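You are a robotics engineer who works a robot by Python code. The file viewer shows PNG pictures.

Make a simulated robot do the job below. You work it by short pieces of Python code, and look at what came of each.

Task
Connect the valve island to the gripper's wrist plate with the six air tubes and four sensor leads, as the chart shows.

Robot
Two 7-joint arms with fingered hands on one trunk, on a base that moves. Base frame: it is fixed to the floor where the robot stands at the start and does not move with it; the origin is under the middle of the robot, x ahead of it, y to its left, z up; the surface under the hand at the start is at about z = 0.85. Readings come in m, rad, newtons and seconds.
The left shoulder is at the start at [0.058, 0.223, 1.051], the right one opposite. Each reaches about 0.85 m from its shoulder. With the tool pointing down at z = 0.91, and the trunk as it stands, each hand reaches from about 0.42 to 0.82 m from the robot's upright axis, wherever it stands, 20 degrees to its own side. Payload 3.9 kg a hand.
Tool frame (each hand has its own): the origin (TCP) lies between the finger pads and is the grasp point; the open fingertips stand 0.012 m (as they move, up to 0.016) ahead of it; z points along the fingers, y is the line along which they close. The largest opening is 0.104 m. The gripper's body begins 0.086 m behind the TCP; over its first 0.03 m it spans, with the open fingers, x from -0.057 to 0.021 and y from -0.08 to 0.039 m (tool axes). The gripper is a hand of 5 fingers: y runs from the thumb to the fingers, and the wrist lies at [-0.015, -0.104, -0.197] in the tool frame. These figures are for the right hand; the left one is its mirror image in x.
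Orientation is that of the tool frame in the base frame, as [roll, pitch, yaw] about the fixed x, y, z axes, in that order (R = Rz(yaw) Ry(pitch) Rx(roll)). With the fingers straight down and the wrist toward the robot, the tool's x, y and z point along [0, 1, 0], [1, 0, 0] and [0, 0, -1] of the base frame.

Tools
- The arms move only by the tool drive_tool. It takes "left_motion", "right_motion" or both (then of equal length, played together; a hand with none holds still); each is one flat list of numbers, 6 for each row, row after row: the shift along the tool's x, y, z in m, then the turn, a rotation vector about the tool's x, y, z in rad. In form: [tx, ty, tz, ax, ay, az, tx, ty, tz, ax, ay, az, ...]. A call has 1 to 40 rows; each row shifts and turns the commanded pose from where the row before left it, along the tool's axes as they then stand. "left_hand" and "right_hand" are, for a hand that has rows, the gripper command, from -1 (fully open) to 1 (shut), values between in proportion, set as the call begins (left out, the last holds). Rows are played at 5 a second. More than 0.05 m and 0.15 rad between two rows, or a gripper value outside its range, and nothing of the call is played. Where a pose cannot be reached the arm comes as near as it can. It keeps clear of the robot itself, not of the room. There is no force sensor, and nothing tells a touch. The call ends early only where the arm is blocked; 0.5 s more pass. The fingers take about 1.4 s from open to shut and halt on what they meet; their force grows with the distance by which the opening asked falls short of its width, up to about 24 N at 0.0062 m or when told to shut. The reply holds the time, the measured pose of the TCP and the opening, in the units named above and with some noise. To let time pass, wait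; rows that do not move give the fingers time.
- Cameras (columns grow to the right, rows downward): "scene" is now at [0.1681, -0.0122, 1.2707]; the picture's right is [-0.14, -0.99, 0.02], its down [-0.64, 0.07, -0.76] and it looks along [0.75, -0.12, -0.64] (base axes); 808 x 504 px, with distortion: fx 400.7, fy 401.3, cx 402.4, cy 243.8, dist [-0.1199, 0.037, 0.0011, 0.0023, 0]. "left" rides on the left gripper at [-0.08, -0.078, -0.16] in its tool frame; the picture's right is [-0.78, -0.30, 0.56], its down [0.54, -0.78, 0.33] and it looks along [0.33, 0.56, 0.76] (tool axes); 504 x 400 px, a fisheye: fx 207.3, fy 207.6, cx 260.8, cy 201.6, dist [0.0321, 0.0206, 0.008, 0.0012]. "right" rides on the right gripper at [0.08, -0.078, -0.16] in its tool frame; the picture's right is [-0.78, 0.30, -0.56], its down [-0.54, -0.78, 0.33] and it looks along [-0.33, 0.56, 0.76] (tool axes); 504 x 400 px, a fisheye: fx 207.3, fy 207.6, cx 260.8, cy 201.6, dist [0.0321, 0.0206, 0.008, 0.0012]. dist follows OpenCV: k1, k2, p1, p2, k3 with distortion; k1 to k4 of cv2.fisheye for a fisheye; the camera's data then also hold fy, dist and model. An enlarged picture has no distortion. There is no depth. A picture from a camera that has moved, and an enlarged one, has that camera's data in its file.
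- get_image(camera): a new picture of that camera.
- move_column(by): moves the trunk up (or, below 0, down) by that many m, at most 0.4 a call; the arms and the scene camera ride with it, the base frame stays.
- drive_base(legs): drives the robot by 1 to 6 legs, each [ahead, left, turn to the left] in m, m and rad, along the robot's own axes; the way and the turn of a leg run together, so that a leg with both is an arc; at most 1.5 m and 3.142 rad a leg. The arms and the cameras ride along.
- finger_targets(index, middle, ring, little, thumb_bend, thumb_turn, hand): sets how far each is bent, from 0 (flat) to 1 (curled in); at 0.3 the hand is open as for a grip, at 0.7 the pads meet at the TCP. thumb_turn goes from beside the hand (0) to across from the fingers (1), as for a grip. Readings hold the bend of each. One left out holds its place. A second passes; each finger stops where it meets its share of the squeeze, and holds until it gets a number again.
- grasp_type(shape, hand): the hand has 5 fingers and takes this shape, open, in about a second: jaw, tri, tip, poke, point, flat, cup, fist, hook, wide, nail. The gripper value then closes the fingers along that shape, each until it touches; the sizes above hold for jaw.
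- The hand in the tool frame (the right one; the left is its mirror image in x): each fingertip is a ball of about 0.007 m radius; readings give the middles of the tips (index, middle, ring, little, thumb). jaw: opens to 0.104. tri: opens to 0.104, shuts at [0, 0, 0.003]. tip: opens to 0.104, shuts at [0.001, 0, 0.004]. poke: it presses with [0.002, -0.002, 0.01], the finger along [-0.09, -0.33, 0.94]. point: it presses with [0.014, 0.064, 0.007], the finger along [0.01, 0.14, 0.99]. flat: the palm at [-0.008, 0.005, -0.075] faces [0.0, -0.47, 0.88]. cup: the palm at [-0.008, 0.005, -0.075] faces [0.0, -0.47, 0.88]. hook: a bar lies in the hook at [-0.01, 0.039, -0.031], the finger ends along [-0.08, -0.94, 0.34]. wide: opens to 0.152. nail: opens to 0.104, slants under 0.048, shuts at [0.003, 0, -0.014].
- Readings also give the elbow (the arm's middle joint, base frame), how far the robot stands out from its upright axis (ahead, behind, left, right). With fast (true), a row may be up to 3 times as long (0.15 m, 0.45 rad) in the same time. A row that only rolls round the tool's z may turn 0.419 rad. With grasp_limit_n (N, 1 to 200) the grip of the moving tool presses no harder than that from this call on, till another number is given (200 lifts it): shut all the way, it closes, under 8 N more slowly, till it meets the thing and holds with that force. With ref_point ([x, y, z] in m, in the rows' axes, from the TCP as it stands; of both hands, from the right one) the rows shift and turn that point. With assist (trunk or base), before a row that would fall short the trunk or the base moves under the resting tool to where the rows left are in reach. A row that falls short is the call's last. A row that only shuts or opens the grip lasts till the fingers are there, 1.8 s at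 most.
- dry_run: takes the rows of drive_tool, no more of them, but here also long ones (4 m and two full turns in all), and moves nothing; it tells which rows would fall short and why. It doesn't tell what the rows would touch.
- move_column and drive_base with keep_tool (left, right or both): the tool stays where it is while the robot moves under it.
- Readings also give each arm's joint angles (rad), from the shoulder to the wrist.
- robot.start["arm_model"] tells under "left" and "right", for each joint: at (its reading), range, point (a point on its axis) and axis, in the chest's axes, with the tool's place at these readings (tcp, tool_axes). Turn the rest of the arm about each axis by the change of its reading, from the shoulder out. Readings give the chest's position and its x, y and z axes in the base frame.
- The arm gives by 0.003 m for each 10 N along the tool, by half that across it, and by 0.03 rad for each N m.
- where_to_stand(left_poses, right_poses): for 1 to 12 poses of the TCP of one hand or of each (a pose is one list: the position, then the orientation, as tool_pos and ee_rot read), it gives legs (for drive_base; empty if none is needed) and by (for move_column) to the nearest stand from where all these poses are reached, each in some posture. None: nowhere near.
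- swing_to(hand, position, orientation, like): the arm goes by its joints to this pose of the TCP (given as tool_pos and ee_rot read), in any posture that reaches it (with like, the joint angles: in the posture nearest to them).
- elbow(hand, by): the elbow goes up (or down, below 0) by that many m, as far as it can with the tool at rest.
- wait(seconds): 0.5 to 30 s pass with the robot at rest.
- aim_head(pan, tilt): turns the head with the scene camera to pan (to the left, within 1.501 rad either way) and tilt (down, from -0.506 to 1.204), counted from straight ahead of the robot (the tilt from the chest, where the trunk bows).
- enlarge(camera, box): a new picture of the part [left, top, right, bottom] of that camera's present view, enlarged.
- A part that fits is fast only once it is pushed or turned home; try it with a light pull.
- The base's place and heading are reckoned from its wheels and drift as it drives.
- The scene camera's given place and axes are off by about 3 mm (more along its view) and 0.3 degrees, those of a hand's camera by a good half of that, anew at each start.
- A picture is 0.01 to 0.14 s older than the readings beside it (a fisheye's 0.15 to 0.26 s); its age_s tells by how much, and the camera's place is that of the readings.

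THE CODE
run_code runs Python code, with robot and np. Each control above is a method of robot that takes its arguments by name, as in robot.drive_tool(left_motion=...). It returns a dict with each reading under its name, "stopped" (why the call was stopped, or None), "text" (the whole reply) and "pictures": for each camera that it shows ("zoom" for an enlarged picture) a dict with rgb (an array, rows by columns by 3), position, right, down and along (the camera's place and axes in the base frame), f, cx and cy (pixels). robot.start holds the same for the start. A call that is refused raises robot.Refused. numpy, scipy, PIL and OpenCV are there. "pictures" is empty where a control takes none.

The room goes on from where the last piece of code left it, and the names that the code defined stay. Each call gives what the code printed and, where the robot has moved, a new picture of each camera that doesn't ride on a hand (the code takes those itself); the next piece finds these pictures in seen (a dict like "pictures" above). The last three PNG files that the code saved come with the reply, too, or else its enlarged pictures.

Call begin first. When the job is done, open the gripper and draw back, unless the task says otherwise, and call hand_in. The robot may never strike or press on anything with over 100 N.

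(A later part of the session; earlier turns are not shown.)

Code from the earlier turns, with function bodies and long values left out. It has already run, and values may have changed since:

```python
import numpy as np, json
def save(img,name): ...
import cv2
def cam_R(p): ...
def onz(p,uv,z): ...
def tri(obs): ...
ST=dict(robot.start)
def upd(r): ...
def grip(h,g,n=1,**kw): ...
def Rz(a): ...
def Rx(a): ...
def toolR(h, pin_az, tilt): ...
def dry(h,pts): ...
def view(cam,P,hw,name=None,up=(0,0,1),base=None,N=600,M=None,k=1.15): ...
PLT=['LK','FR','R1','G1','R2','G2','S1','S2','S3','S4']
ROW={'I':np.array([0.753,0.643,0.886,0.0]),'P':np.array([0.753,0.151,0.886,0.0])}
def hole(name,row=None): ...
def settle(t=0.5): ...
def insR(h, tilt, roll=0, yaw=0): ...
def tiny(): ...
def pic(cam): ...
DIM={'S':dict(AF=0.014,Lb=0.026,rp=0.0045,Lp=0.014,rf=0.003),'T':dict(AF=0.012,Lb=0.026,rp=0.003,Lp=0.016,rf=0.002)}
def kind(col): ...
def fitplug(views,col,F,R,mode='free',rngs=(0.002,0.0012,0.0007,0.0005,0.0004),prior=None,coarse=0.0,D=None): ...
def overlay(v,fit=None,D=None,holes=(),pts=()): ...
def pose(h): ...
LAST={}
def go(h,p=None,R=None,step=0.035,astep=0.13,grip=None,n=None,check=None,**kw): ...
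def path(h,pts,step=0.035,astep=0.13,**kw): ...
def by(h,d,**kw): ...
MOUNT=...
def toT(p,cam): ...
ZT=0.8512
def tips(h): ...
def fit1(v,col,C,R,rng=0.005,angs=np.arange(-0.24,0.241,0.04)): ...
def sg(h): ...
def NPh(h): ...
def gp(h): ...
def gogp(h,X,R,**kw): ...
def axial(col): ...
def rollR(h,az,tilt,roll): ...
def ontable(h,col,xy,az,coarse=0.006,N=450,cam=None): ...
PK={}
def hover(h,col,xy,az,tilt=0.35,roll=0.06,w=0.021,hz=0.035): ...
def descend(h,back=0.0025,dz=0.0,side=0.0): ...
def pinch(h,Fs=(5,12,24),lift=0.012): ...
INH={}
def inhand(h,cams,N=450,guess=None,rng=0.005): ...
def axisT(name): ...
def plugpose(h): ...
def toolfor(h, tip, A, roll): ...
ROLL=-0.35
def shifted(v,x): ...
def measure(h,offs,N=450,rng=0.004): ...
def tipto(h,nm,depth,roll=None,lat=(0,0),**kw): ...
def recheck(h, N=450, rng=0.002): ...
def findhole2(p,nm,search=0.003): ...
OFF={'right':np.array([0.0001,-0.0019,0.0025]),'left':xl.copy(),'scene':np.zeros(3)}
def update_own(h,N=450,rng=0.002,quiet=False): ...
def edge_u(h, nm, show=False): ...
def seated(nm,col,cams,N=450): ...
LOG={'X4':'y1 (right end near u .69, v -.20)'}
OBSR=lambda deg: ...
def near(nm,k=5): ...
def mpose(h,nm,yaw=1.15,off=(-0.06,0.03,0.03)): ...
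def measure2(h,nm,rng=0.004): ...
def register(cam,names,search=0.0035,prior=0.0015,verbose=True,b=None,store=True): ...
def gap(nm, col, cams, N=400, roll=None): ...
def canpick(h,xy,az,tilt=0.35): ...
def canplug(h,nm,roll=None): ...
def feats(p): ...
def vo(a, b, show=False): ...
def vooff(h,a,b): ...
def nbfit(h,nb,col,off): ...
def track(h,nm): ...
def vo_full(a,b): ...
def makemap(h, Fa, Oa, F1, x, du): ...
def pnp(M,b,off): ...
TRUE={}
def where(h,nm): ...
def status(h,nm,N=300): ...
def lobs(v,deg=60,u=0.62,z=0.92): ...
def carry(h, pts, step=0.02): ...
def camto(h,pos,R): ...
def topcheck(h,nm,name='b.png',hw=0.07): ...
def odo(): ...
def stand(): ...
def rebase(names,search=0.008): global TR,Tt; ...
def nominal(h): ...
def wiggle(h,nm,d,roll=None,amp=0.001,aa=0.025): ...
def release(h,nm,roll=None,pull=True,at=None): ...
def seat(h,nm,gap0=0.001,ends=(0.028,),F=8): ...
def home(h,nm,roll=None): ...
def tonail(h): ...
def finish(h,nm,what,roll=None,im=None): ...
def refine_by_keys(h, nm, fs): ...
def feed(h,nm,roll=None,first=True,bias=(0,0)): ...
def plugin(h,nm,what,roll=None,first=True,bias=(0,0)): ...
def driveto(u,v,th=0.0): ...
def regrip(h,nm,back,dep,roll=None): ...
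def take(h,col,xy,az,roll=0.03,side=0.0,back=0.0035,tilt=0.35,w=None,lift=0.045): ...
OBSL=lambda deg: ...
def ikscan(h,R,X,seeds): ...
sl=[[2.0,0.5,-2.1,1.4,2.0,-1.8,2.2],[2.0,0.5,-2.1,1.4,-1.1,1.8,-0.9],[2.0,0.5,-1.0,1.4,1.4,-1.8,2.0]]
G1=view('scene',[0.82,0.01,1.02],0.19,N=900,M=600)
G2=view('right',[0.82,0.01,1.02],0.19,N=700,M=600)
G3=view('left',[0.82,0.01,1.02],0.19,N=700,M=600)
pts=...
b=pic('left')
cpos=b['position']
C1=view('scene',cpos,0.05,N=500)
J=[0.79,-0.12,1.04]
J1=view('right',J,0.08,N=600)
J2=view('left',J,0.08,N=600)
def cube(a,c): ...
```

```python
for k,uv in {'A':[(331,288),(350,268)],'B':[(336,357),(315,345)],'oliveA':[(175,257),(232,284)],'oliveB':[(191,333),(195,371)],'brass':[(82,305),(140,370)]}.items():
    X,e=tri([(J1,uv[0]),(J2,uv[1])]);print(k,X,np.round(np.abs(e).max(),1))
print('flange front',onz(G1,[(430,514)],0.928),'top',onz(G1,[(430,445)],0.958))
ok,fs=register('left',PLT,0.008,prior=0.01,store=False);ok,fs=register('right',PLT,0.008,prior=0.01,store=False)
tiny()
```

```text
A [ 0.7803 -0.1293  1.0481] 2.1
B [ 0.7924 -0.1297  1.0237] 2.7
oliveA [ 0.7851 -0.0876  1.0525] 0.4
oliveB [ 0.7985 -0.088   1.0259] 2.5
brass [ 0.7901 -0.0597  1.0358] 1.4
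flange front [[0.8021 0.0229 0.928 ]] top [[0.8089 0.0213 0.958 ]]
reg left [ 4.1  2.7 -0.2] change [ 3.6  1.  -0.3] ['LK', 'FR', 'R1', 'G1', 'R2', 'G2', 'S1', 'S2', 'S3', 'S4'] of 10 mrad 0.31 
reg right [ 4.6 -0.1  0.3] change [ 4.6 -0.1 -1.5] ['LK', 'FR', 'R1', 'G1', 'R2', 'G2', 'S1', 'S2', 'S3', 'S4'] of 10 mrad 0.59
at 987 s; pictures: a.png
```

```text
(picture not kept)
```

```python
def campts(h,P,R):
    Rc=R@MOUNT[h][1];o=P+R@MOUNT[h][0];g=np.linspace(-1,1,5)
    return np.array([o+Rc@np.array([i*0.0125,j*0.0125,-0.013+k*0.012]) for i in g for j in g for k in g])
e30=np.array([0.87,0.5])*0.06
OBST={'jaw':np.array([[0.025,1.048],[0.037,1.024],np.array([0.037,1.024])+e30,np.array([0.025,1.048])+e30]),'hub':np.array([[0.054,0.983],[0.2,0.983],[0.2,1.12],[0.054,1.12]]),
      'flange':np.array([[0.046,0.9],[0.2,0.9],[0.2,0.963],[0.046,0.963]]),'plate':np.array([[0,0.85],[0.1,0.85],[0.1,0.928],[0,0.928]])}
def clear(h,P,R):
    X=campts(h,P,R);q=np.c_[X[:,0]-ROW['P'][0],X[:,2]]*1000;out={}
    for k,poly in OBST.items():
        pg=(poly*1000).astype(np.float32);out[k]=round(-max(cv2.pointPolygonTest(pg,(float(a),float(b)),True) for a,b in q))
    return out,np.round([X[:,1].min(),X[:,1].max()],3)
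PK['left']=dict(col='k',tilt=0.35,roll=0)
for th in(0.17,0.24,0.32):
    INH['left']=(np.array([-0.0045,-0.0015,-0.008]),rollR('left',0,th,0).T)
    for roll in(-0.35,-0.45,-0.55):
        print(th,roll,[clear('left',*toolfor('left',hole('R2')+[d,0,0],axisT('R2'),roll))[0] for d in(0.008,0.019)])
P,R=toolfor('left',hole('R2')+[0.019,0,0],axisT('R2'),-0.5);print('wrist',P+R@np.array([0.015,-0.104,-0.197]))
for y in(0.15,0.25,0.35):
    print('left ins',y,ikscan('left',insR('left',0.28,-0.5),[0.69,y,0.875],sl[:2]))
tiny()
```

```text
0.17 -0.35 [{'jaw': -8, 'hub': 3, 'flange': 39, 'plate': 72}, {'jaw': -11, 'hub': -8, 'flange': 37, 'plate': 72}]
0.17 -0.45 [{'jaw': 2, 'hub': 3, 'flange': 25, 'plate': 57}, {'jaw': -1, 'hub': -8, 'flange': 22, 'plate': 57}]
0.17 -0.55 [{'jaw': 15, 'hub': 3, 'flange': 14, 'plate': 42}, {'jaw': 13, 'hub': -8, 'flange': 7, 'plate': 42}]
0.24 -0.35 [{'jaw': -5, 'hub': 16, 'flange': 46, 'plate': 75}, {'jaw': -8, 'hub': 5, 'flange': 42, 'plate': 75}]
0.24 -0.45 [{'jaw': 5, 'hub': 16, 'flange': 34, 'plate': 60}, {'jaw': 0, 'hub': 5, 'flange': 28, 'plate': 60}]
0.24 -0.55 [{'jaw': 19, 'hub': 16, 'flange': 25, 'plate': 45}, {'jaw': 14, 'hub': 5, 'flange': 15, 'plate': 45}]
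0.32 -0.35 [{'jaw': 7, 'hub': 31, 'flange': 55, 'plate': 78}, {'jaw': -3, 'hub': 20, 'flange': 49, 'plate': 78}]
0.32 -0.45 [{'jaw': 14, 'hub': 31, 'flange': 45, 'plate': 63}, {'jaw': 4, 'hub': 20, 'flange': 37, 'plate': 63}]
0.32 -0.55 [{'jaw': 23, 'hub': 31, 'flange': 37, 'plate': 48}, {'jaw': 18, 'hub': 20, 'flange': 27, 'plate': 48}]
wrist [ 0.6724 -0.1459  0.9897]
left ins 0.15 [('0.06', [1.6, -0.2, -1.5, 0.5, 0.3, -1.9, 2.1]), ('0.15', [1.8, -0.2, -2.1, 0.5, -2.2, 1.9, -0.9])]
left ins 0.25 [('0.10', [1.7, 0.1, -1.9, 0.9, 0.7, -1.9, 2.2]), ('0.21', [1.9, 0.1, -2.2, 0.9, -2.1, 1.8, -0.8])]
left ins 0.35 [('0.14', [1.7, 0.4, -1.7, 1.0, 0.5, -1.9, 2.1]), ('0.29', [1.9, 0.3, -2.2, 1.0, -2.2, 1.7, -0.8])]
at 987 s; pictures: a.png
```

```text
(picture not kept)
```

```python
go('right',[0.47,-0.22,1.12],toolR('right',np.pi/2,0))
go('left',[0.56,0.28,1.02],toolR('left',-np.pi/2,0.3))
driveto(0.05,-0.18);upd(robot.aim_head(pan=0.35,tilt=0.6));settle()
OFF['scene']=np.array([0,0,-0.0015]);rebase(PLT,0.01)
upd(robot.grasp_type(shape='tip',hand='left'));grip('left',0.6,3)
R=toolR('left',-np.pi/2,0.5)
go('left',[0.47,-0.06,0.93],R);go('left',[0.47,-0.06,0.875],R,step=0.02)
for i in range(3): by('left',[0.002*(-1)**i,0,-0.002])
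for i in range(10):
    by('left',[0,0,-0.001],free=False);settle()
    print(round(pose('left')[0][2],4),LAST['left'][0],ST['left_fingertips'][0],ST['left_fingertips'][4])
    if LAST['left'][0][2]>0.003: break
by('left',[0,0,0.05],step=0.015,free=False);tiny()
```

```text
stand [ 0.0609 -0.1754 -0.0064] fix [ 1.   0.4 -0. ] 0.0043
rebase [3.  5.3 5.8] ['LK', 'FR', 'R1', 'G2', 'S1', 'S2', 'S3', 'S4'] rms 0.04 stand [ 0.065  -0.1741 -0.0007]
rebase [-0.1  0.   0.3] ['LK', 'FR', 'R1', 'G2', 'S1', 'S2', 'S3', 'S4'] rms 0.05 stand [ 0.0649 -0.1742 -0.0004]
0.8679 [-0.0007  0.0002 -0.0008] [-0.0005, 0.0166, 0.0039] [-0.0002, -0.0189, 0.0028]
0.8669 [-0.0002 -0.0004 -0.0011] [-0.0005, 0.0166, 0.0039] [-0.0002, -0.0189, 0.0028]
0.8659 [-0.0004 -0.0005 -0.0001] [-0.0005, 0.0166, 0.0039] [-0.0002, -0.0189, 0.0028]
0.8649 [-0.0005  0.0003 -0.0008] [-0.0005, 0.0166, 0.0039] [-0.0002, -0.0189, 0.0028]
0.8639 [-0.0013  0.0009 -0.0005] [-0.0005, 0.0166, 0.0039] [-0.0002, -0.0189, 0.0028]
0.8629 [-0.0017  0.0016  0.0004] [-0.0005, 0.0166, 0.0039] [-0.0002, -0.0189, 0.0028]
0.8619 [0.0002 0.0009 0.0008] [-0.0005, 0.0166, 0.0039] [-0.0002, -0.0189, 0.0028]
0.8609 [0.0004 0.0006 0.0019] [-0.0005, 0.0166, 0.0039] [-0.0002, -0.0189, 0.0028]
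0.8599 [0.0004 0.0007 0.0028] [-0.0005, 0.0166, 0.0039] [-0.0012, -0.0184, 0.003]
0.8589 [0.0005 0.0009 0.0035] [-0.0005, 0.0166, 0.0039] [-0.0004, -0.0193, 0.0036]
at 1013 s; pictures: scene, a.png
```

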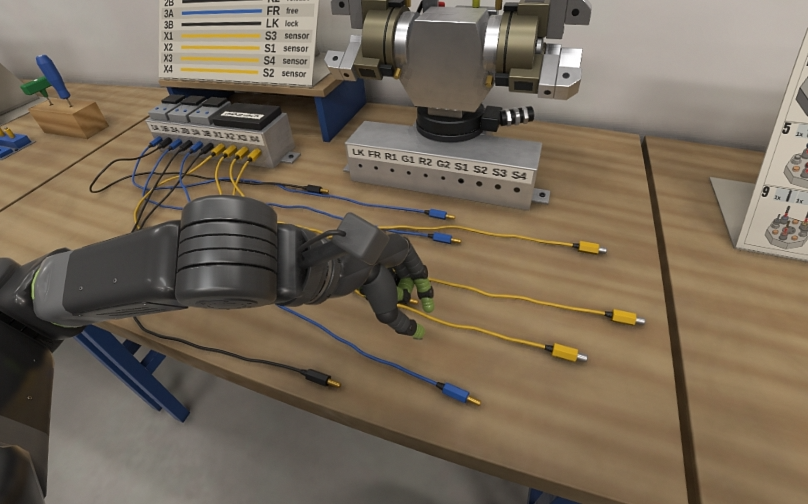

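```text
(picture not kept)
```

```python
tonail('left')
AZ=-np.pi/2
print(canpick('left',(0.522,-0.008),AZ,0.45))
S=pic('scene')
v,f=hover('left','k',(0.524,-0.008),AZ,tilt=0.15,roll=0.1,w=0.019)
print(ST['left_fingertips'])
save(np.hstack([overlay(v,f,pts=tips('left')),view('left',f['C'],0.09,N=450,up=(1,0,0))['rgb']]),'a.png')
```

```text
every row is in reach
hover [ 0.5281 -0.0082  0.8572] [-90.5  -0.   -0. ] 0.83 w 0.0194
[[-0.0035, 0.0168, -0.013], [0.0084, -0.0034, -0.0472], [0.0246, -0.0071, -0.0548], [0.0361, -0.0079, -0.0616], [-0.0019, -0.0166, -0.0142]]
at 1019 s; pictures: scene, a.png
```

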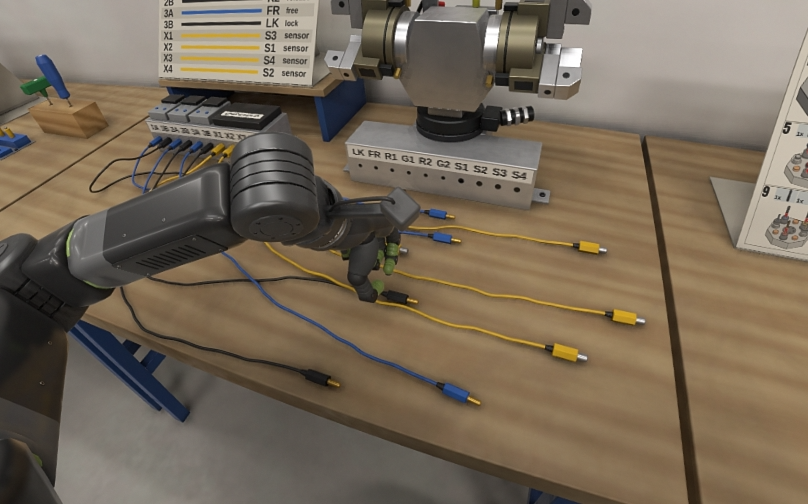

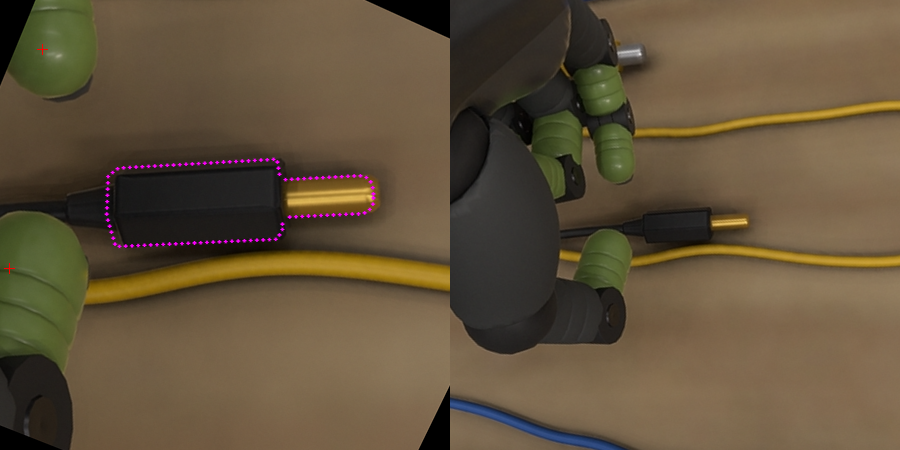

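```python
def nudge(h,d,dz=0.004):
    v2,f2=descend(h,back=0.0,dz=dz)
    grip(h,1.0,1,grasp_limit_n=4,free=False);settle();print('w',ST[h+'_grip_width'])
    by(h,[0,0,0.0015],free=False);by(h,np.array(d,float),step=0.005,free=False);by(h,[0,0,-0.0015],free=False);print('w',ST[h+'_grip_width'])
    grip(h,0.6,3);by(h,[0,0,0.03],step=0.012)
    return overlay(v2,f2),f2['C']+d
im,C=nudge('left',[0.018,-0.002,0])
v,f=hover('left','k',C[:2],AZ,tilt=0.45,roll=0.03,w=0.019)
save(np.hstack([im,overlay(v,f)]),'a.png')
```

```text
down [ 0.5269 -0.0091  0.8572] [-87.8   0.   -0. ] 0.62 [-0.0002 -0.0008  0.0005] [-0.0035, 0.0168, -0.013] [-0.0019, -0.0166, -0.0142]
w 0.0078
w 0.0078
hover [ 0.5416 -0.0101  0.8572] [-87.1  -0.    0. ] 0.73 w 0.0189
at 1031 s; pictures: scene, a.png
```

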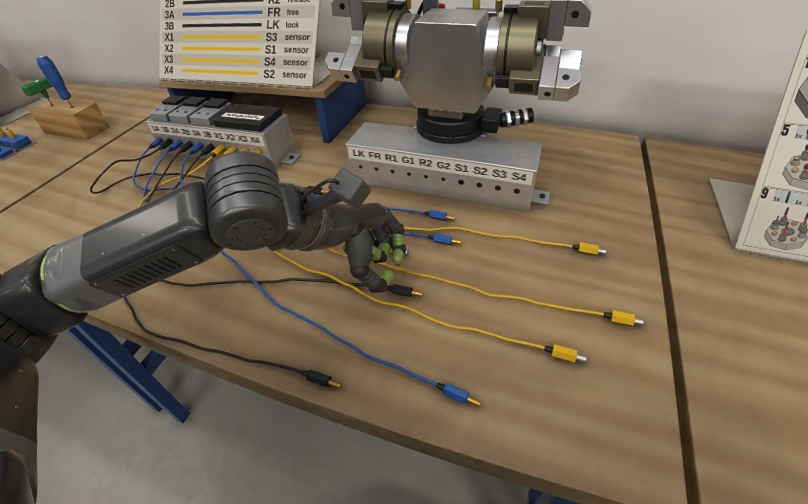

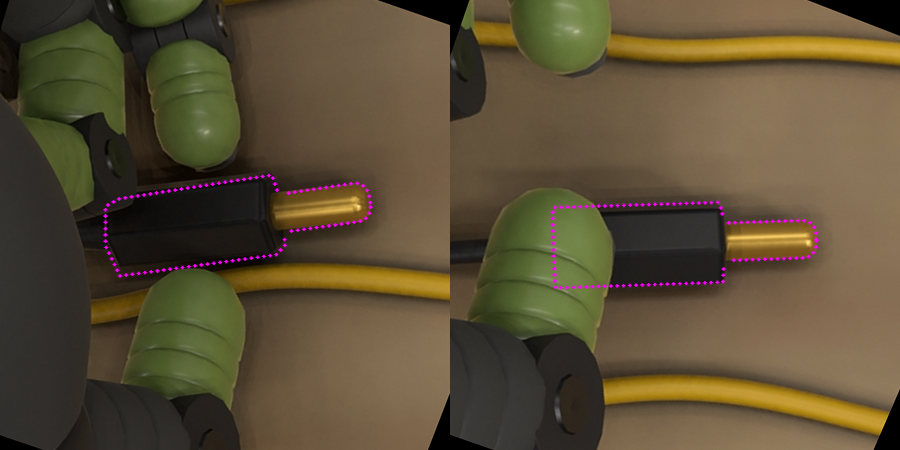

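```python
def mpose(h,nm,yaw=0.8,off=(-0.065,0.02,0.03),roll=0.3):
    s=sg(h);return toolfor(h,hole(nm)+np.array(off)*[1,s,1],Rz(s*yaw),roll)
def measure2(h,nm,rng=0.004):
    b=pic('scene');register(h,near(nm));register('scene',near(nm,7),b=b)
    return measure(h,{h:OFF[h],'scene':OFF['scene']},rng=rng)
OFF['left']=np.array([0.,0.0005,0.])
v2,f2=descend('left',back=0.005,side=0.0008)
if pinch('left',Fs=(5,14)):
    nominal('left');by('left',[0,0,0.045],step=0.012)
    carry('left',[(0.60,0.06,0.92,-1.2)])
    P,R=mpose('left','LK');print(clear('left',P,R),dry('left',[(P,R)]).split('\n')[0])
    go('left',P,R,step=0.02,astep=0.1);settle()
    save(np.hstack([overlay(v2,f2),measure2('left','LK')]),'a.png');print(canplug('left','LK',-0.55))
    print([clear('left',*toolfor('left',hole('LK')+[d,0,0],axisT('LK'),-0.55)) for d in(0.008,0.019)])
```

```text
down [ 0.5403 -0.0109  0.8572] [-85.9   0.   -0.2] 0.91 [ 0.0005  0.0008 -0.0001] [-0.0038, 0.0176, -0.0137] [-0.0034, -0.0176, -0.0148]
pinch [0.0078, 0.0074, 0.0055] [-0.0033, 0.0086, -0.0124] [-0.0025, -0.0133, -0.0144]
({'jaw': 111, 'hub': 126, 'flange': 182, 'plate': 188}, array([0.096, 0.133])) every row is in reach
reg left [-1.   0.3 -1.1] change [-1.  -0.2 -1.1] ['LK', 'FR', 'R1', 'G1', 'R2'] of 5 mrad 1.21 
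reg scene [ 0.1  0.  -1.6] change [ 0.1  0.  -0.1] ['LK', 'FR', 'R1', 'G1', 'R2', 'G2', 'S1'] of 7 mrad 0.08 
resid [0.0002 0.0002] in hand [-0.0059 -0.0016 -0.0081] was [-0.004  -0.0015 -0.0085] turn [ 1.1 11.6 -2.7] [0.84, 0.71, 0.77]
every row is in reach
[({'jaw': 21, 'hub': 20, 'flange': 28, 'plate': 44}, array([-0.033,  0.001])), ({'jaw': 16, 'hub': 9, 'flange': 18, 'plate': 44}, array([-0.033,  0.001]))]
at 1045 s; pictures: scene, a.png
```

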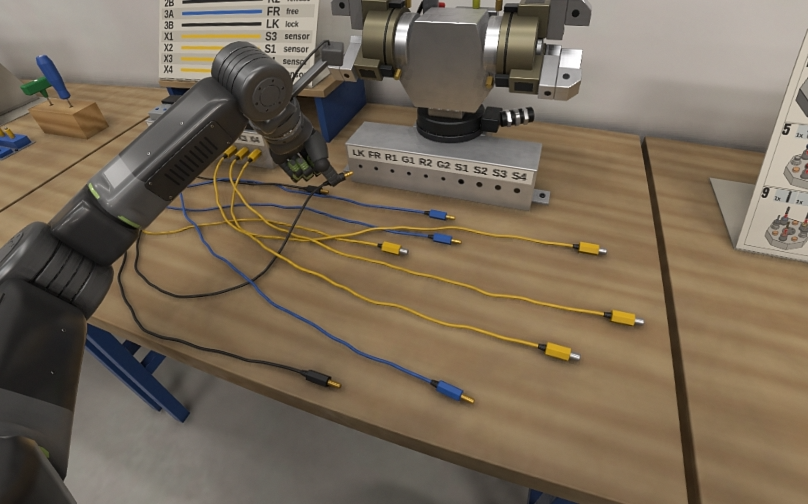

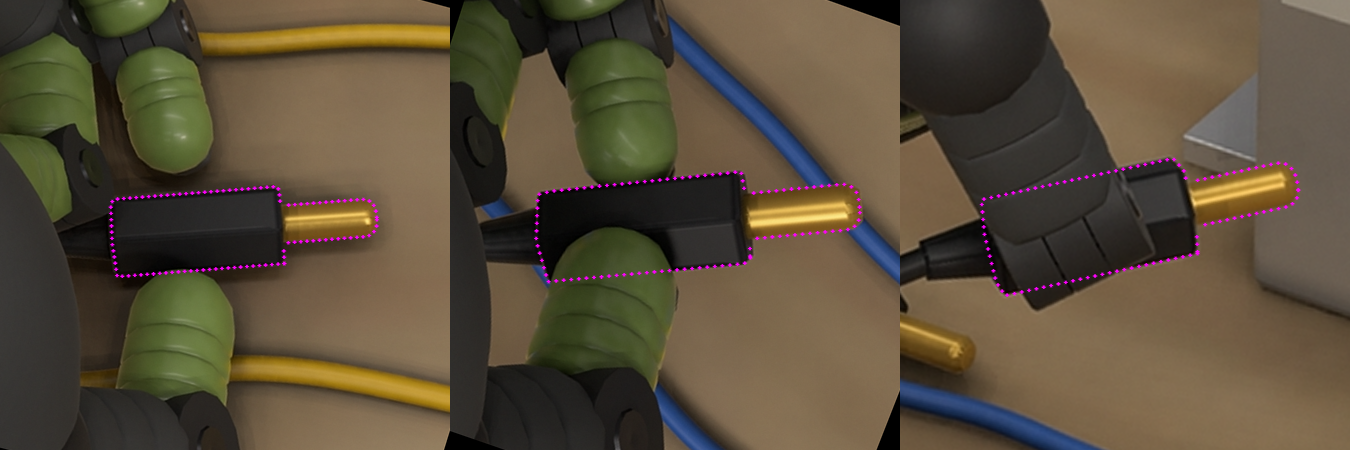

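```python
RL=-0.55
im,dep=feed('left','LK',RL)
b=pic('left')
save(np.hstack([im,cv2.resize(b['rgb'],(378,300))]),'a.png')
save(np.hstack([view(c,b['position']+[0.02,0,0],0.08,N=500)['rgb'] for c in('scene','right')]),'b.png');print(clear('left',*pose('left')),ST['left_joint angles'])
```

```text
reg left [-2.8  0.1 -2.6] change [-1.8 -0.2 -1.5] ['LK', 'FR', 'R1', 'G1', 'R2'] of 5 mrad 2.73 NOT USED
recheck tip mm [ 0.4  0.1 -0. ] axis deg [-0.   0.5  0.8] 0.79 w 0.0055
reg left [-1.7  0.7 -2.2] change [-0.7  0.5 -1.1] ['LK', 'FR', 'R1', 'G1', 'R2'] of 5 mrad 0.72 
recheck tip mm [-0.1 -0.   0. ] axis deg [-0.  0.  0.] 0.8 w 0.0055
recheck tip mm [ 0.1 -0.  -0. ] axis deg [-0.  -0.1 -0.1] 0.81 w 0.0055
vo [ 0.   1.5 -1.4  2.3  4.9 -1. ] 216 sd [0.1  0.12] edge -0.4 (0.11)
  tip [[-5.5, 1.9, -1.6], [-3.0, 0.3, -0.5]]
cmd 2.5 hand [ 1.1 -0.2 -0.4] n 111 rear moved [-0.3 -0.2 -0.1] inl 0.64 -> depth 0.7 w 0.0055 chest z 1.0593
cmd 5.5 hand [3.1 1.  0.4] n 121 rear moved [-0.4 -0.1  0. ] inl 0.59 -> depth 2.8 w 0.0057 chest z 1.0593
({'jaw': 21, 'hub': 23, 'flange': 31, 'plate': 46}, array([-0.035, -0.001])) [1.887, 0.326, -2.11, 1.143, 0.871, -1.852, 2.314]
at 1057 s; pictures: scene, a.png, b.png
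```

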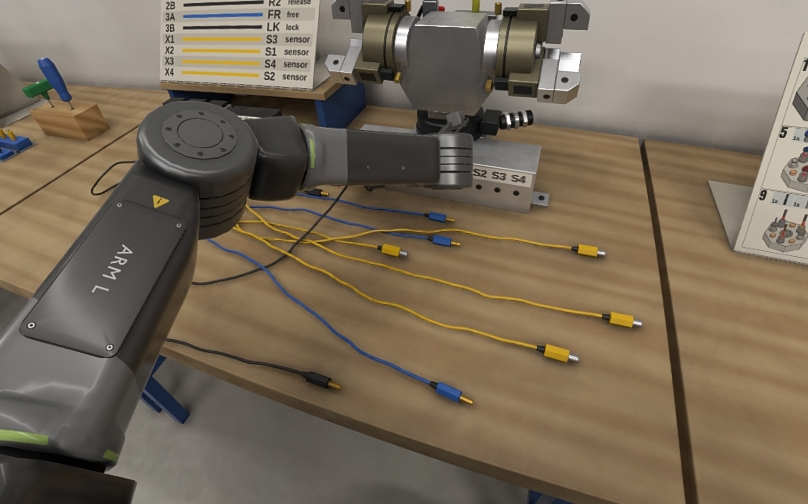

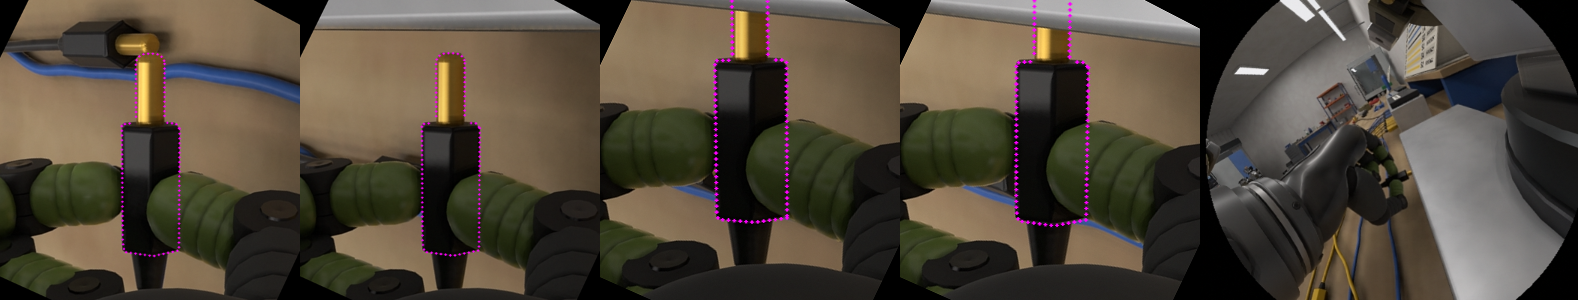

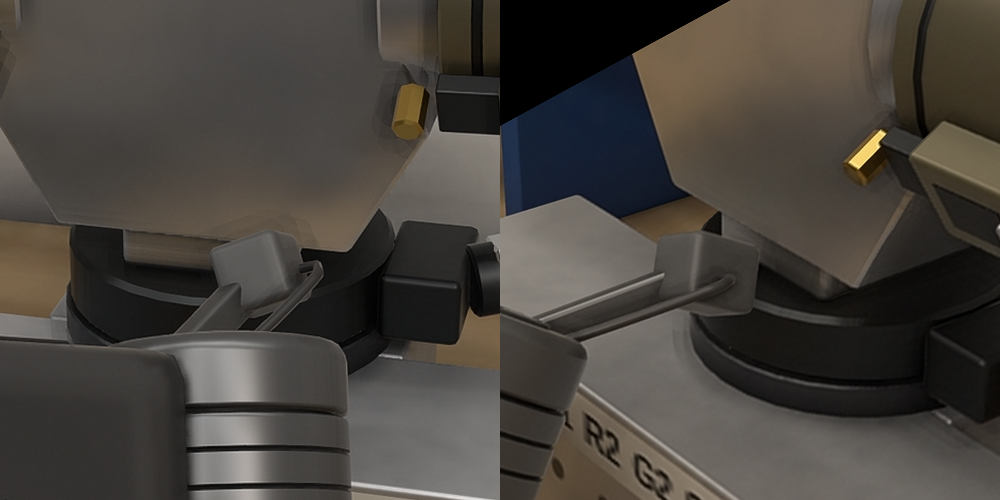

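```python
tipto('left','LK',0.009,RL,step=0.002,free=False);settle();im1,dep=status('left','LK')
ims=[im1]
if dep>0.004:
    grip('left',1.0,2,grasp_limit_n=24,free=False)
    for d in(0.014,0.018,0.021,0.0225):
        tipto('left','LK',d,RL,step=0.002,free=False);settle();im,dep=status('left','LK');ims.append(im)
        P,R=pose('left');c=clear('left',P+OFF['left']+TRUE['left'][0],R)[0];print(c,LAST['left'][0])
        if min(c.values())<11: break
save(np.hstack(ims),'a.png')
```

```text
cmd 9.0 hand [ 6.5  2.9 -0.5] n 102 rear moved [-1.3  1.2  2.5] inl 0.42 -> depth 5.2 w 0.0049 chest z 1.059
cmd 14.0 hand [10.5  1.  -0.6] n 94 rear moved [-4.5 -0.8  0.9] inl 0.38 -> depth 6.0 w 0.0041 chest z 1.0584
{'jaw': 22, 'hub': 19, 'flange': 26, 'plate': 43} [-0.0019 -0.0008 -0.0012]
cmd 18.0 hand [12.4  0.5 -0.4] n 85 rear moved [-2.5 -0.3  0.8] inl 0.32 -> depth 9.9 w 0.0041 chest z 1.0578
{'jaw': 21, 'hub': 17, 'flange': 25, 'plate': 43} [-0.0045 -0.0006 -0.0001]
cmd 21.0 hand [17.1  1.4 -0.2] n 79 rear moved [-2.7 -0.3  0.9] inl 0.24 -> depth 14.4 w 0.0041 chest z 1.0578
{'jaw': 19, 'hub': 13, 'flange': 21, 'plate': 43} [-0.0026 -0.0006 -0.0002]
cmd 22.5 hand [17.4  2.  -0.4] n 73 rear moved [-2.7 -0.3  0.9] inl 0.25 -> depth 14.8 w 0.0041 chest z 1.0578
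{'jaw': 19, 'hub': 12, 'flange': 20, 'plate': 43} [-0.0038 -0.0005 -0.0002]
at 1064 s; pictures: scene, a.png
```

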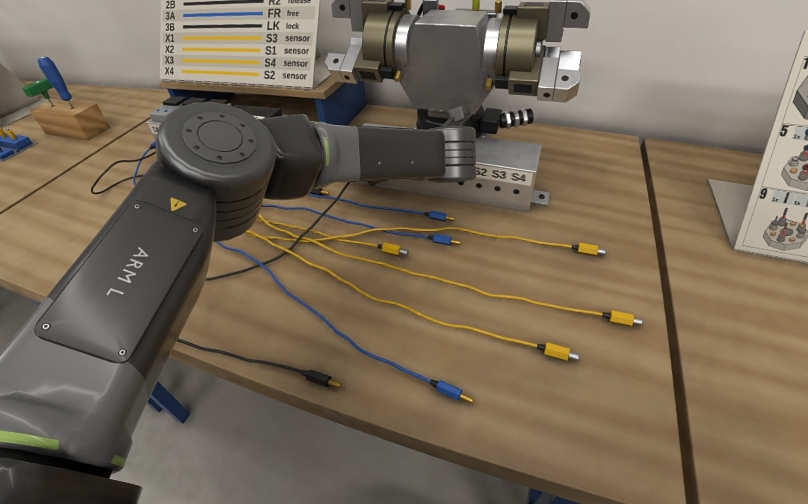

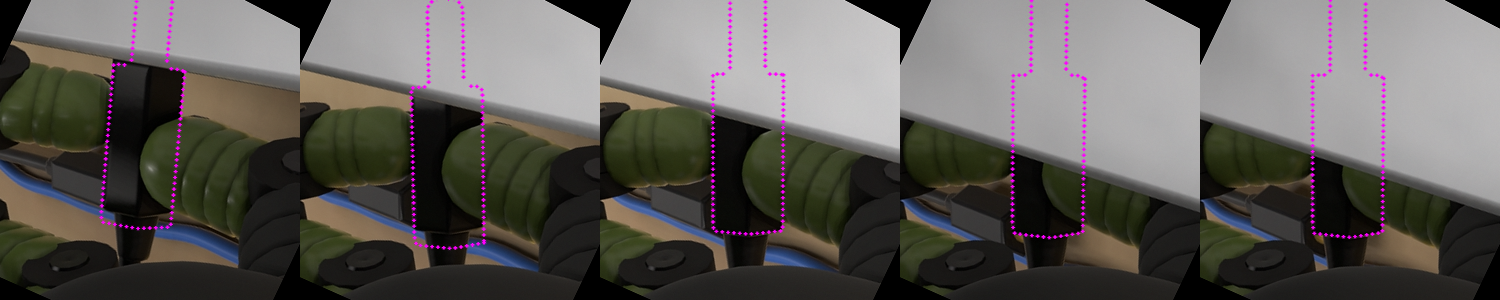

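```python
def release(h,nm,roll=None,pull=True,at=None):
    Lp=DIM[kind(PK[h]['col'])]['Lp'];s=sg(h);roll=ROLL if roll is None else roll;at=Lp if at is None else at
    tipto(h,nm,at+0.0015,roll,step=0.002,free=False)
    im=None
    if pull:
        grip(h,1.0,2,grasp_limit_n=3,free=False);settle()
        tipto(h,nm,at-0.0025,roll,step=0.002,free=False);settle()
    grip(h,0.56,3);settle()
    P,R=pose(h);A=axisT(nm);upv=A@Rx(s*roll)@np.array([0,0,1.]);a=A[:,0]
    path(h,[(P+upv*0.002-a*0.015,R),(P+upv*0.008-a*0.03,R),(P+upv*0.025-a*0.045,R),(P+upv*0.03+[-0.06,0,0.035],R)],step=0.008)
    go(h,P+[-0.085,-0.03*s,0.075],insR(h,0.35,0,0.8*s),step=0.02);settle()
def lookat(nm,col,roll,N=360):
    register('left',near(nm,4),verbose=False);register('scene',near(nm,6),verbose=False)
    return np.hstack([view(c,hole(nm)-[0.012,0,0]-OFF[c],0.028,N=N)['rgb'] for c in('left','scene')])
release('left','LK',RL,at=0.0154);LOG['LK']='k2'
save(lookat('LK','k',RL),'a.png')
```

```text
at 1076 s; pictures: scene, a.png
```

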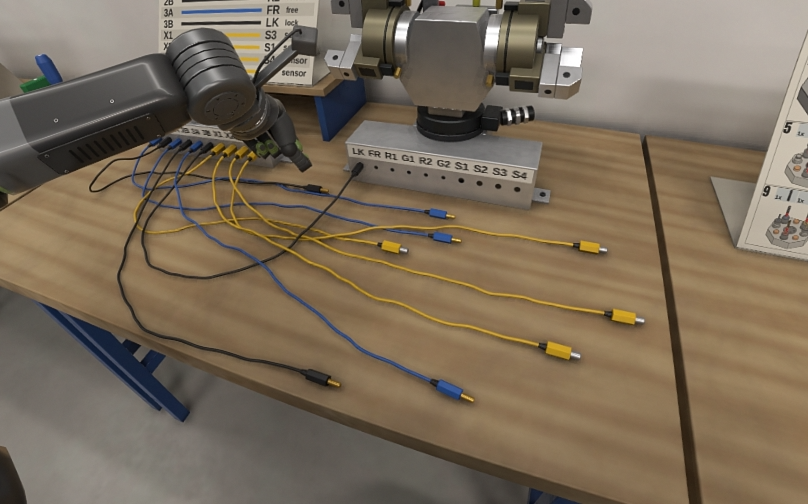

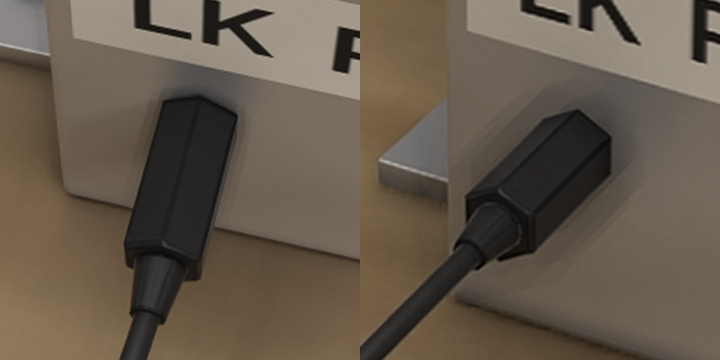

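```python
def takeL(col,xy,az=AZ,**kw):
    kw.setdefault('tilt',0.42);kw.setdefault('back',0.005);h='left'
    w=kw.pop('w',None) or (0.021 if col=='y' else 0.019);roll=kw.pop('roll',0.03);side=kw.pop('side',0.0005)
    t=canpick(h,xy,az,kw['tilt'])
    if not t.startswith('every'): print(t);return False,np.zeros((8,8,3))
    v,f=hover(h,col,xy,az,roll=roll,tilt=kw['tilt'],w=w,hz=0.04)
    if f['inl']<0.75:
        best=(f['inl'],v,f)
        for dx in(-0.006,0.006):
            v2,f2=ontable(h,col,(f['C']+f['R'][:,0]*dx)[:2],f['az'],0.006)
            if f2['inl']>best[0]: best=(f2['inl'],v2,f2)
        _,v,f=best;PK[h]['f']=f;print('refit',f['C'],round(f['inl'],2))
    if f['inl']<0.6: print('poor fit');return False,overlay(v,f)
    v2,f2=descend(h,side=side,back=kw['back'])
    ok=pinch(h,Fs=(5,14))
    if ok:
        INH[h]=(np.array([-0.0058,-0.0016,-0.008]),rollR(h,0,0.25,0).T);by(h,[0,0,0.045],step=0.012)
    return ok,overlay(v2,f2)
def ready(nm,im=None,roll=RL):
    P,R=mpose('left',nm);print(clear('left',P,R)[0],dry('left',[(P,R)]).split('\n')[0])
    go('left',P,R,step=0.02,astep=0.1);settle()
    m=measure2('left',nm);save(m if im is None else np.hstack([im,m]),'a.png');print(canplug('left',nm,roll))
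    Lp=DIM[kind(PK['left']['col'])]['Lp']
    print([clear('left',*toolfor('left',hole(nm)+[d,0,0],axisT(nm),roll)) for d in(0.008,Lp+0.003)])
go('left',[0.58,0.15,0.98],toolR('left',-1.3,0.35))
driveto(-0.04,-0.20);rebase(PLT[1:])
ok,im=takeL('b',(0.421,-0.116),AZ-0.05)
if ok:
    carry('left',[(0.45,-0.07,0.92,-1.3)])
    driveto(0.055,-0.21);rebase(PLT[1:])
    carry('left',[(0.62,0.04,0.925,-0.7)])
    ready('FR',im)
```

```text
stand [-0.0392 -0.1999 -0.0024] fix [-3.6 -1.8  0. ] -0.0006
rebase [0.3 1.5 1.8] ['FR', 'R1', 'G1', 'R2', 'G2', 'S1', 'S2', 'S3', 'S4'] rms 0.03 stand [-0.0386 -0.1999 -0.0006]
rebase [ 0.  -0.   0.2] ['FR', 'R1', 'G1', 'R2', 'G2', 'S1', 'S2', 'S3', 'S4'] rms 0.04 stand [-0.0385 -0.2    -0.0004]
hover [ 0.4219 -0.1209  0.8572] [-99.7  -0.    0. ] 0.19 w 0.0191
refit [ 0.4231 -0.1143  0.8572] 0.36
poor fit
at 1083 s; pictures: scene, 2928_zoom.png, 2930_zoom.png, 2932_zoom.png
```

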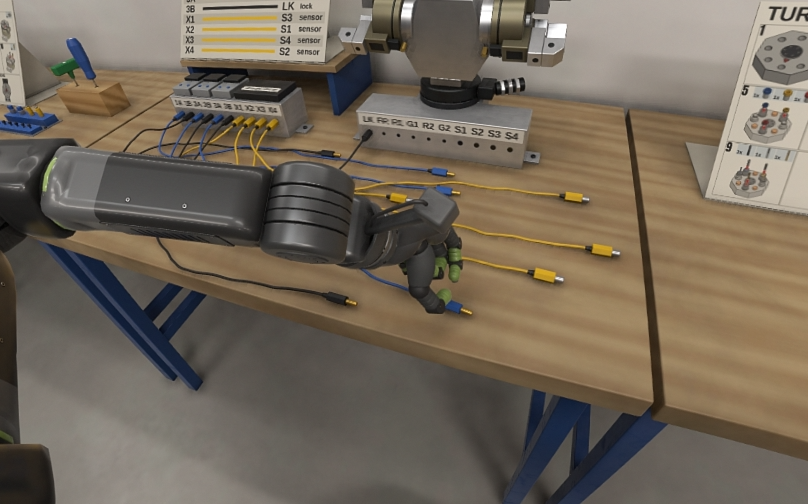

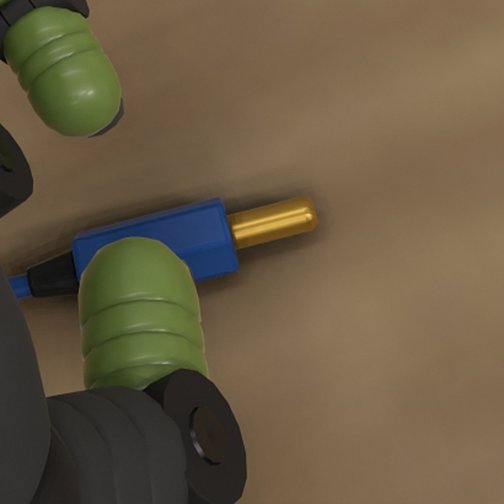

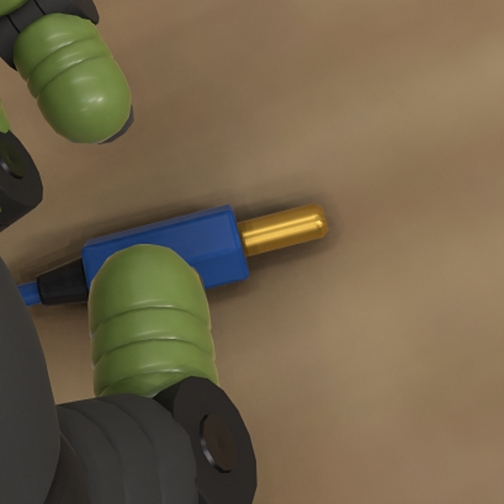

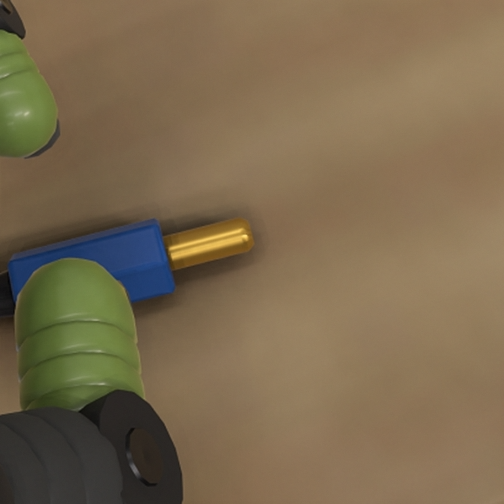

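```python
def locate(col,xy,az=AZ,cam='scene',coarse=0.014):
    best=None
    for da in(0,-0.24,0.24):
        C=np.array([xy[0],xy[1],ZT+axial(col)]);R=Rz(az+da)
        if best is None: v=view(cam,C+R[:,0]*0.005,0.045,N=500,up=(1,0,0))
        f=fitplug([v],col,C+R[:,0]*0.0135,R,'table',coarse=coarse);f['az']=np.arctan2(f['R'][1,0],f['R'][0,0])
        if best is None or f['inl']>best['inl']: best=f
        if best['inl']>0.8: break
    print('located',best['C'],round(np.degrees(best['az']),1),round(best['inl'],2));return best,v
f,v=locate('b',(0.422,-0.108),AZ-0.1,'left')
if f['inl']>0.6:
    ok,im=takeL('b',f['C'][:2],f['az'])
    if ok:
        carry('left',[(0.45,-0.07,0.92,-1.3)])
        driveto(0.055,-0.21);rebase(PLT[1:])
        carry('left',[(0.62,0.04,0.925,-0.7)])
        ready('FR',im)
    else: save(im,'a.png')
else: save(overlay(v,f),'a.png')
```

```text
located [ 0.4246 -0.1056  0.8572] -99.1 0.77
hover [ 0.4234 -0.1061  0.8572] [-99.1  -0.    0.1] 0.8 w 0.0191
down [ 0.4225 -0.1082  0.8572] [-98.6   0.    0. ] 1.0 [ 0.0008  0.0021 -0.0005] [-0.003, 0.0168, -0.0131] [-0.0031, -0.017, -0.0149]
pinch [0.0072, 0.0067, 0.0054] [-0.0037, 0.0088, -0.013] [-0.0034, -0.0131, -0.0152]
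stand [ 0.0573 -0.2093 -0.0014] fix [-0.7 -1.6  0. ] -0.0004
rebase [-0.9  1.9  2.1] ['G1', 'R2', 'G2', 'S4'] rms 0.03 stand [ 0.0569 -0.209   0.0008]
rebase [ 0.   0.  -0.7] ['G1', 'R2', 'G2', 'S4'] rms 0.02 stand [ 0.0568 -0.2085  0.0001]
{'jaw': 100, 'hub': 116, 'flange': 173, 'plate': 181} every row is in reach
reg left [-0.3  1.5 -1.9] change [ 1.8 -0.8  0.1] ['FR', 'R1', 'G1', 'R2', 'G2'] of 5 mrad 0.5 
reg scene [ 0.2  0.1 -1.8] change [ 0.   0.  -0.1] ['FR', 'R1', 'G1', 'R2', 'G2', 'S1', 'S2'] of 7 mrad 0.08 
resid [0. 0.] in hand [-0.0088 -0.0022 -0.0079] was [-0.0058 -0.0016 -0.008 ] turn [ 4.7 10.4 -1.4] [0.84, 0.65, 0.73]
every row is in reach
[({'jaw': 28, 'hub': 26, 'flange': 31, 'plate': 40}, array([-0.066, -0.032])), ({'jaw': 23, 'hub': 16, 'flange': 22, 'plate': 40}, array([-0.066, -0.032]))]
at 1105 s; pictures: scene, a.png
```

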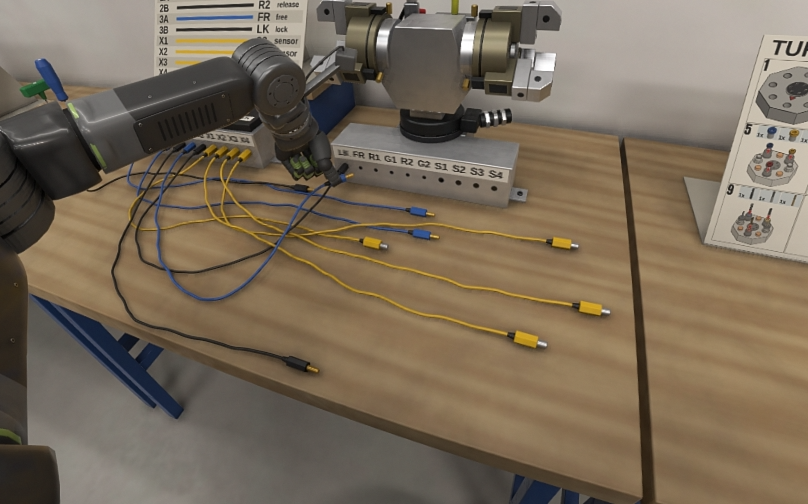

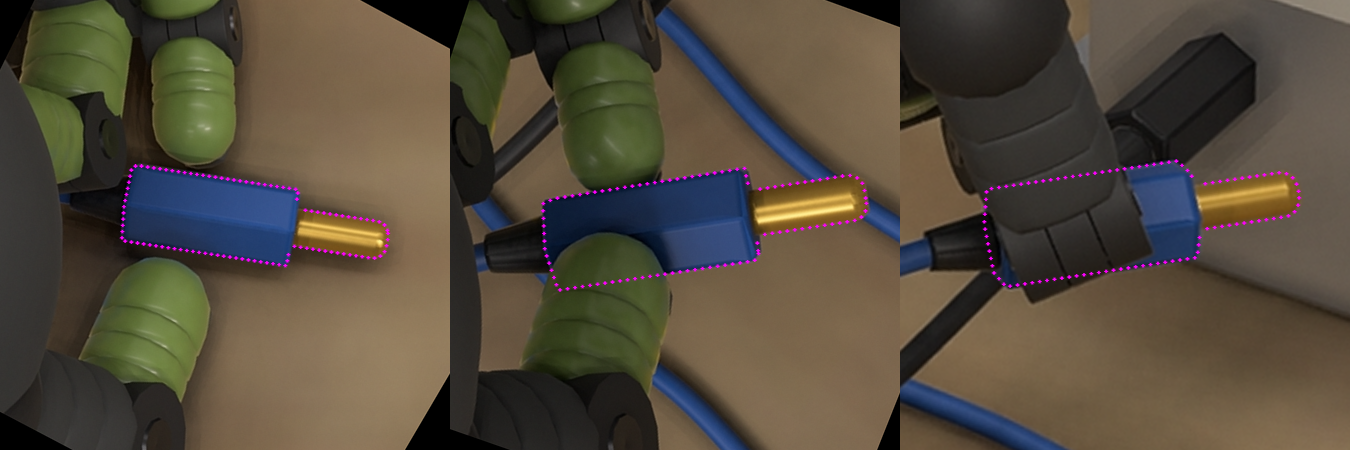

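```python
def pluginL(nm,what,roll=RL,first=True,bias=(0,0)):
    h='left';t=canplug(h,nm,roll)
    if not t.startswith('every'): print(t);tiny();return False
    im,dep=feed(h,nm,roll,first,bias);Lp=DIM[kind(PK[h]['col'])]['Lp']
    if dep<0.0022:
        print('did not enter')
        if dep>-1: tipto(h,nm,-0.006,roll,step=0.003,free=False)
        save(im,'a.png');return False
    return homeL(nm,what,roll,im)
def homeL(nm,what,roll=RL,im=None):
    h='left';Lp=DIM[kind(PK[h]['col'])]['Lp'];last=-1;ims=[]
    grip(h,1.0,2,grasp_limit_n=24,free=False)
    for d in Lp+np.array([-0.004,0.0,0.003,0.005,0.0065,0.008,0.0095]):
        tipto(h,nm,d,roll,step=0.002,free=False);settle();i2,dep=status(h,nm);ims.append(i2)
        P,R=pose(h);c,vr=clear(h,P+OFF[h]+TRUE[h][0],R);lag=-TRUE[h][0][0]
        if vr[1]<-0.19: c={'none':99}
        elif vr[1]<-0.075: c={k:x for k,x in c.items() if k in('jaw','plate')}
        if min(c.values())<10: print('stop: clearance',c);break
        if d>Lp+0.004 and dep>Lp-0.0015 and dep-last<0.0006: break
        if lag>0.007 or d-lag-dep>0.005: break
        last=dep
    if dep<0.006:
        print('not in');tipto(h,nm,dep+0.002,roll,step=0.002,free=False);save(np.hstack(ims[-4:]),'a.png');return False
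    at=(plugpose(h)['tip']+OFF[h]+TRUE[h][0]-hole(nm))@axisT(nm)[:,0]-0.002
    release(h,nm,roll,pull=dep>Lp-0.0015,at=at);LOG[nm]=what
    save(np.hstack([cv2.resize(ims[-1],(360,360)),lookat(nm,PK[h]['col'],roll)]),'a.png');return True
pluginL('FR','b3')
```

```text
reg left [-3.4  0.9 -0.5] change [-3.1 -0.7  1.5] ['FR', 'R1', 'G1', 'R2', 'G2'] of 5 mrad 1.91 
recheck tip mm [-0.2 -0.4 -0.6] axis deg [-0.  -0.7 -1.1] 0.83 w 0.0065
reg left [-3.2  1.1 -0.8] change [ 0.2  0.2 -0.3] ['FR', 'R1', 'G1', 'R2', 'G2'] of 5 mrad 2.57 NOT USED
recheck tip mm [0.1 0.  0. ] axis deg [-0.   0.1  0.1] 0.83 w 0.0065
no registration
did not enter
at 1112 s; pictures: scene, a.png
```

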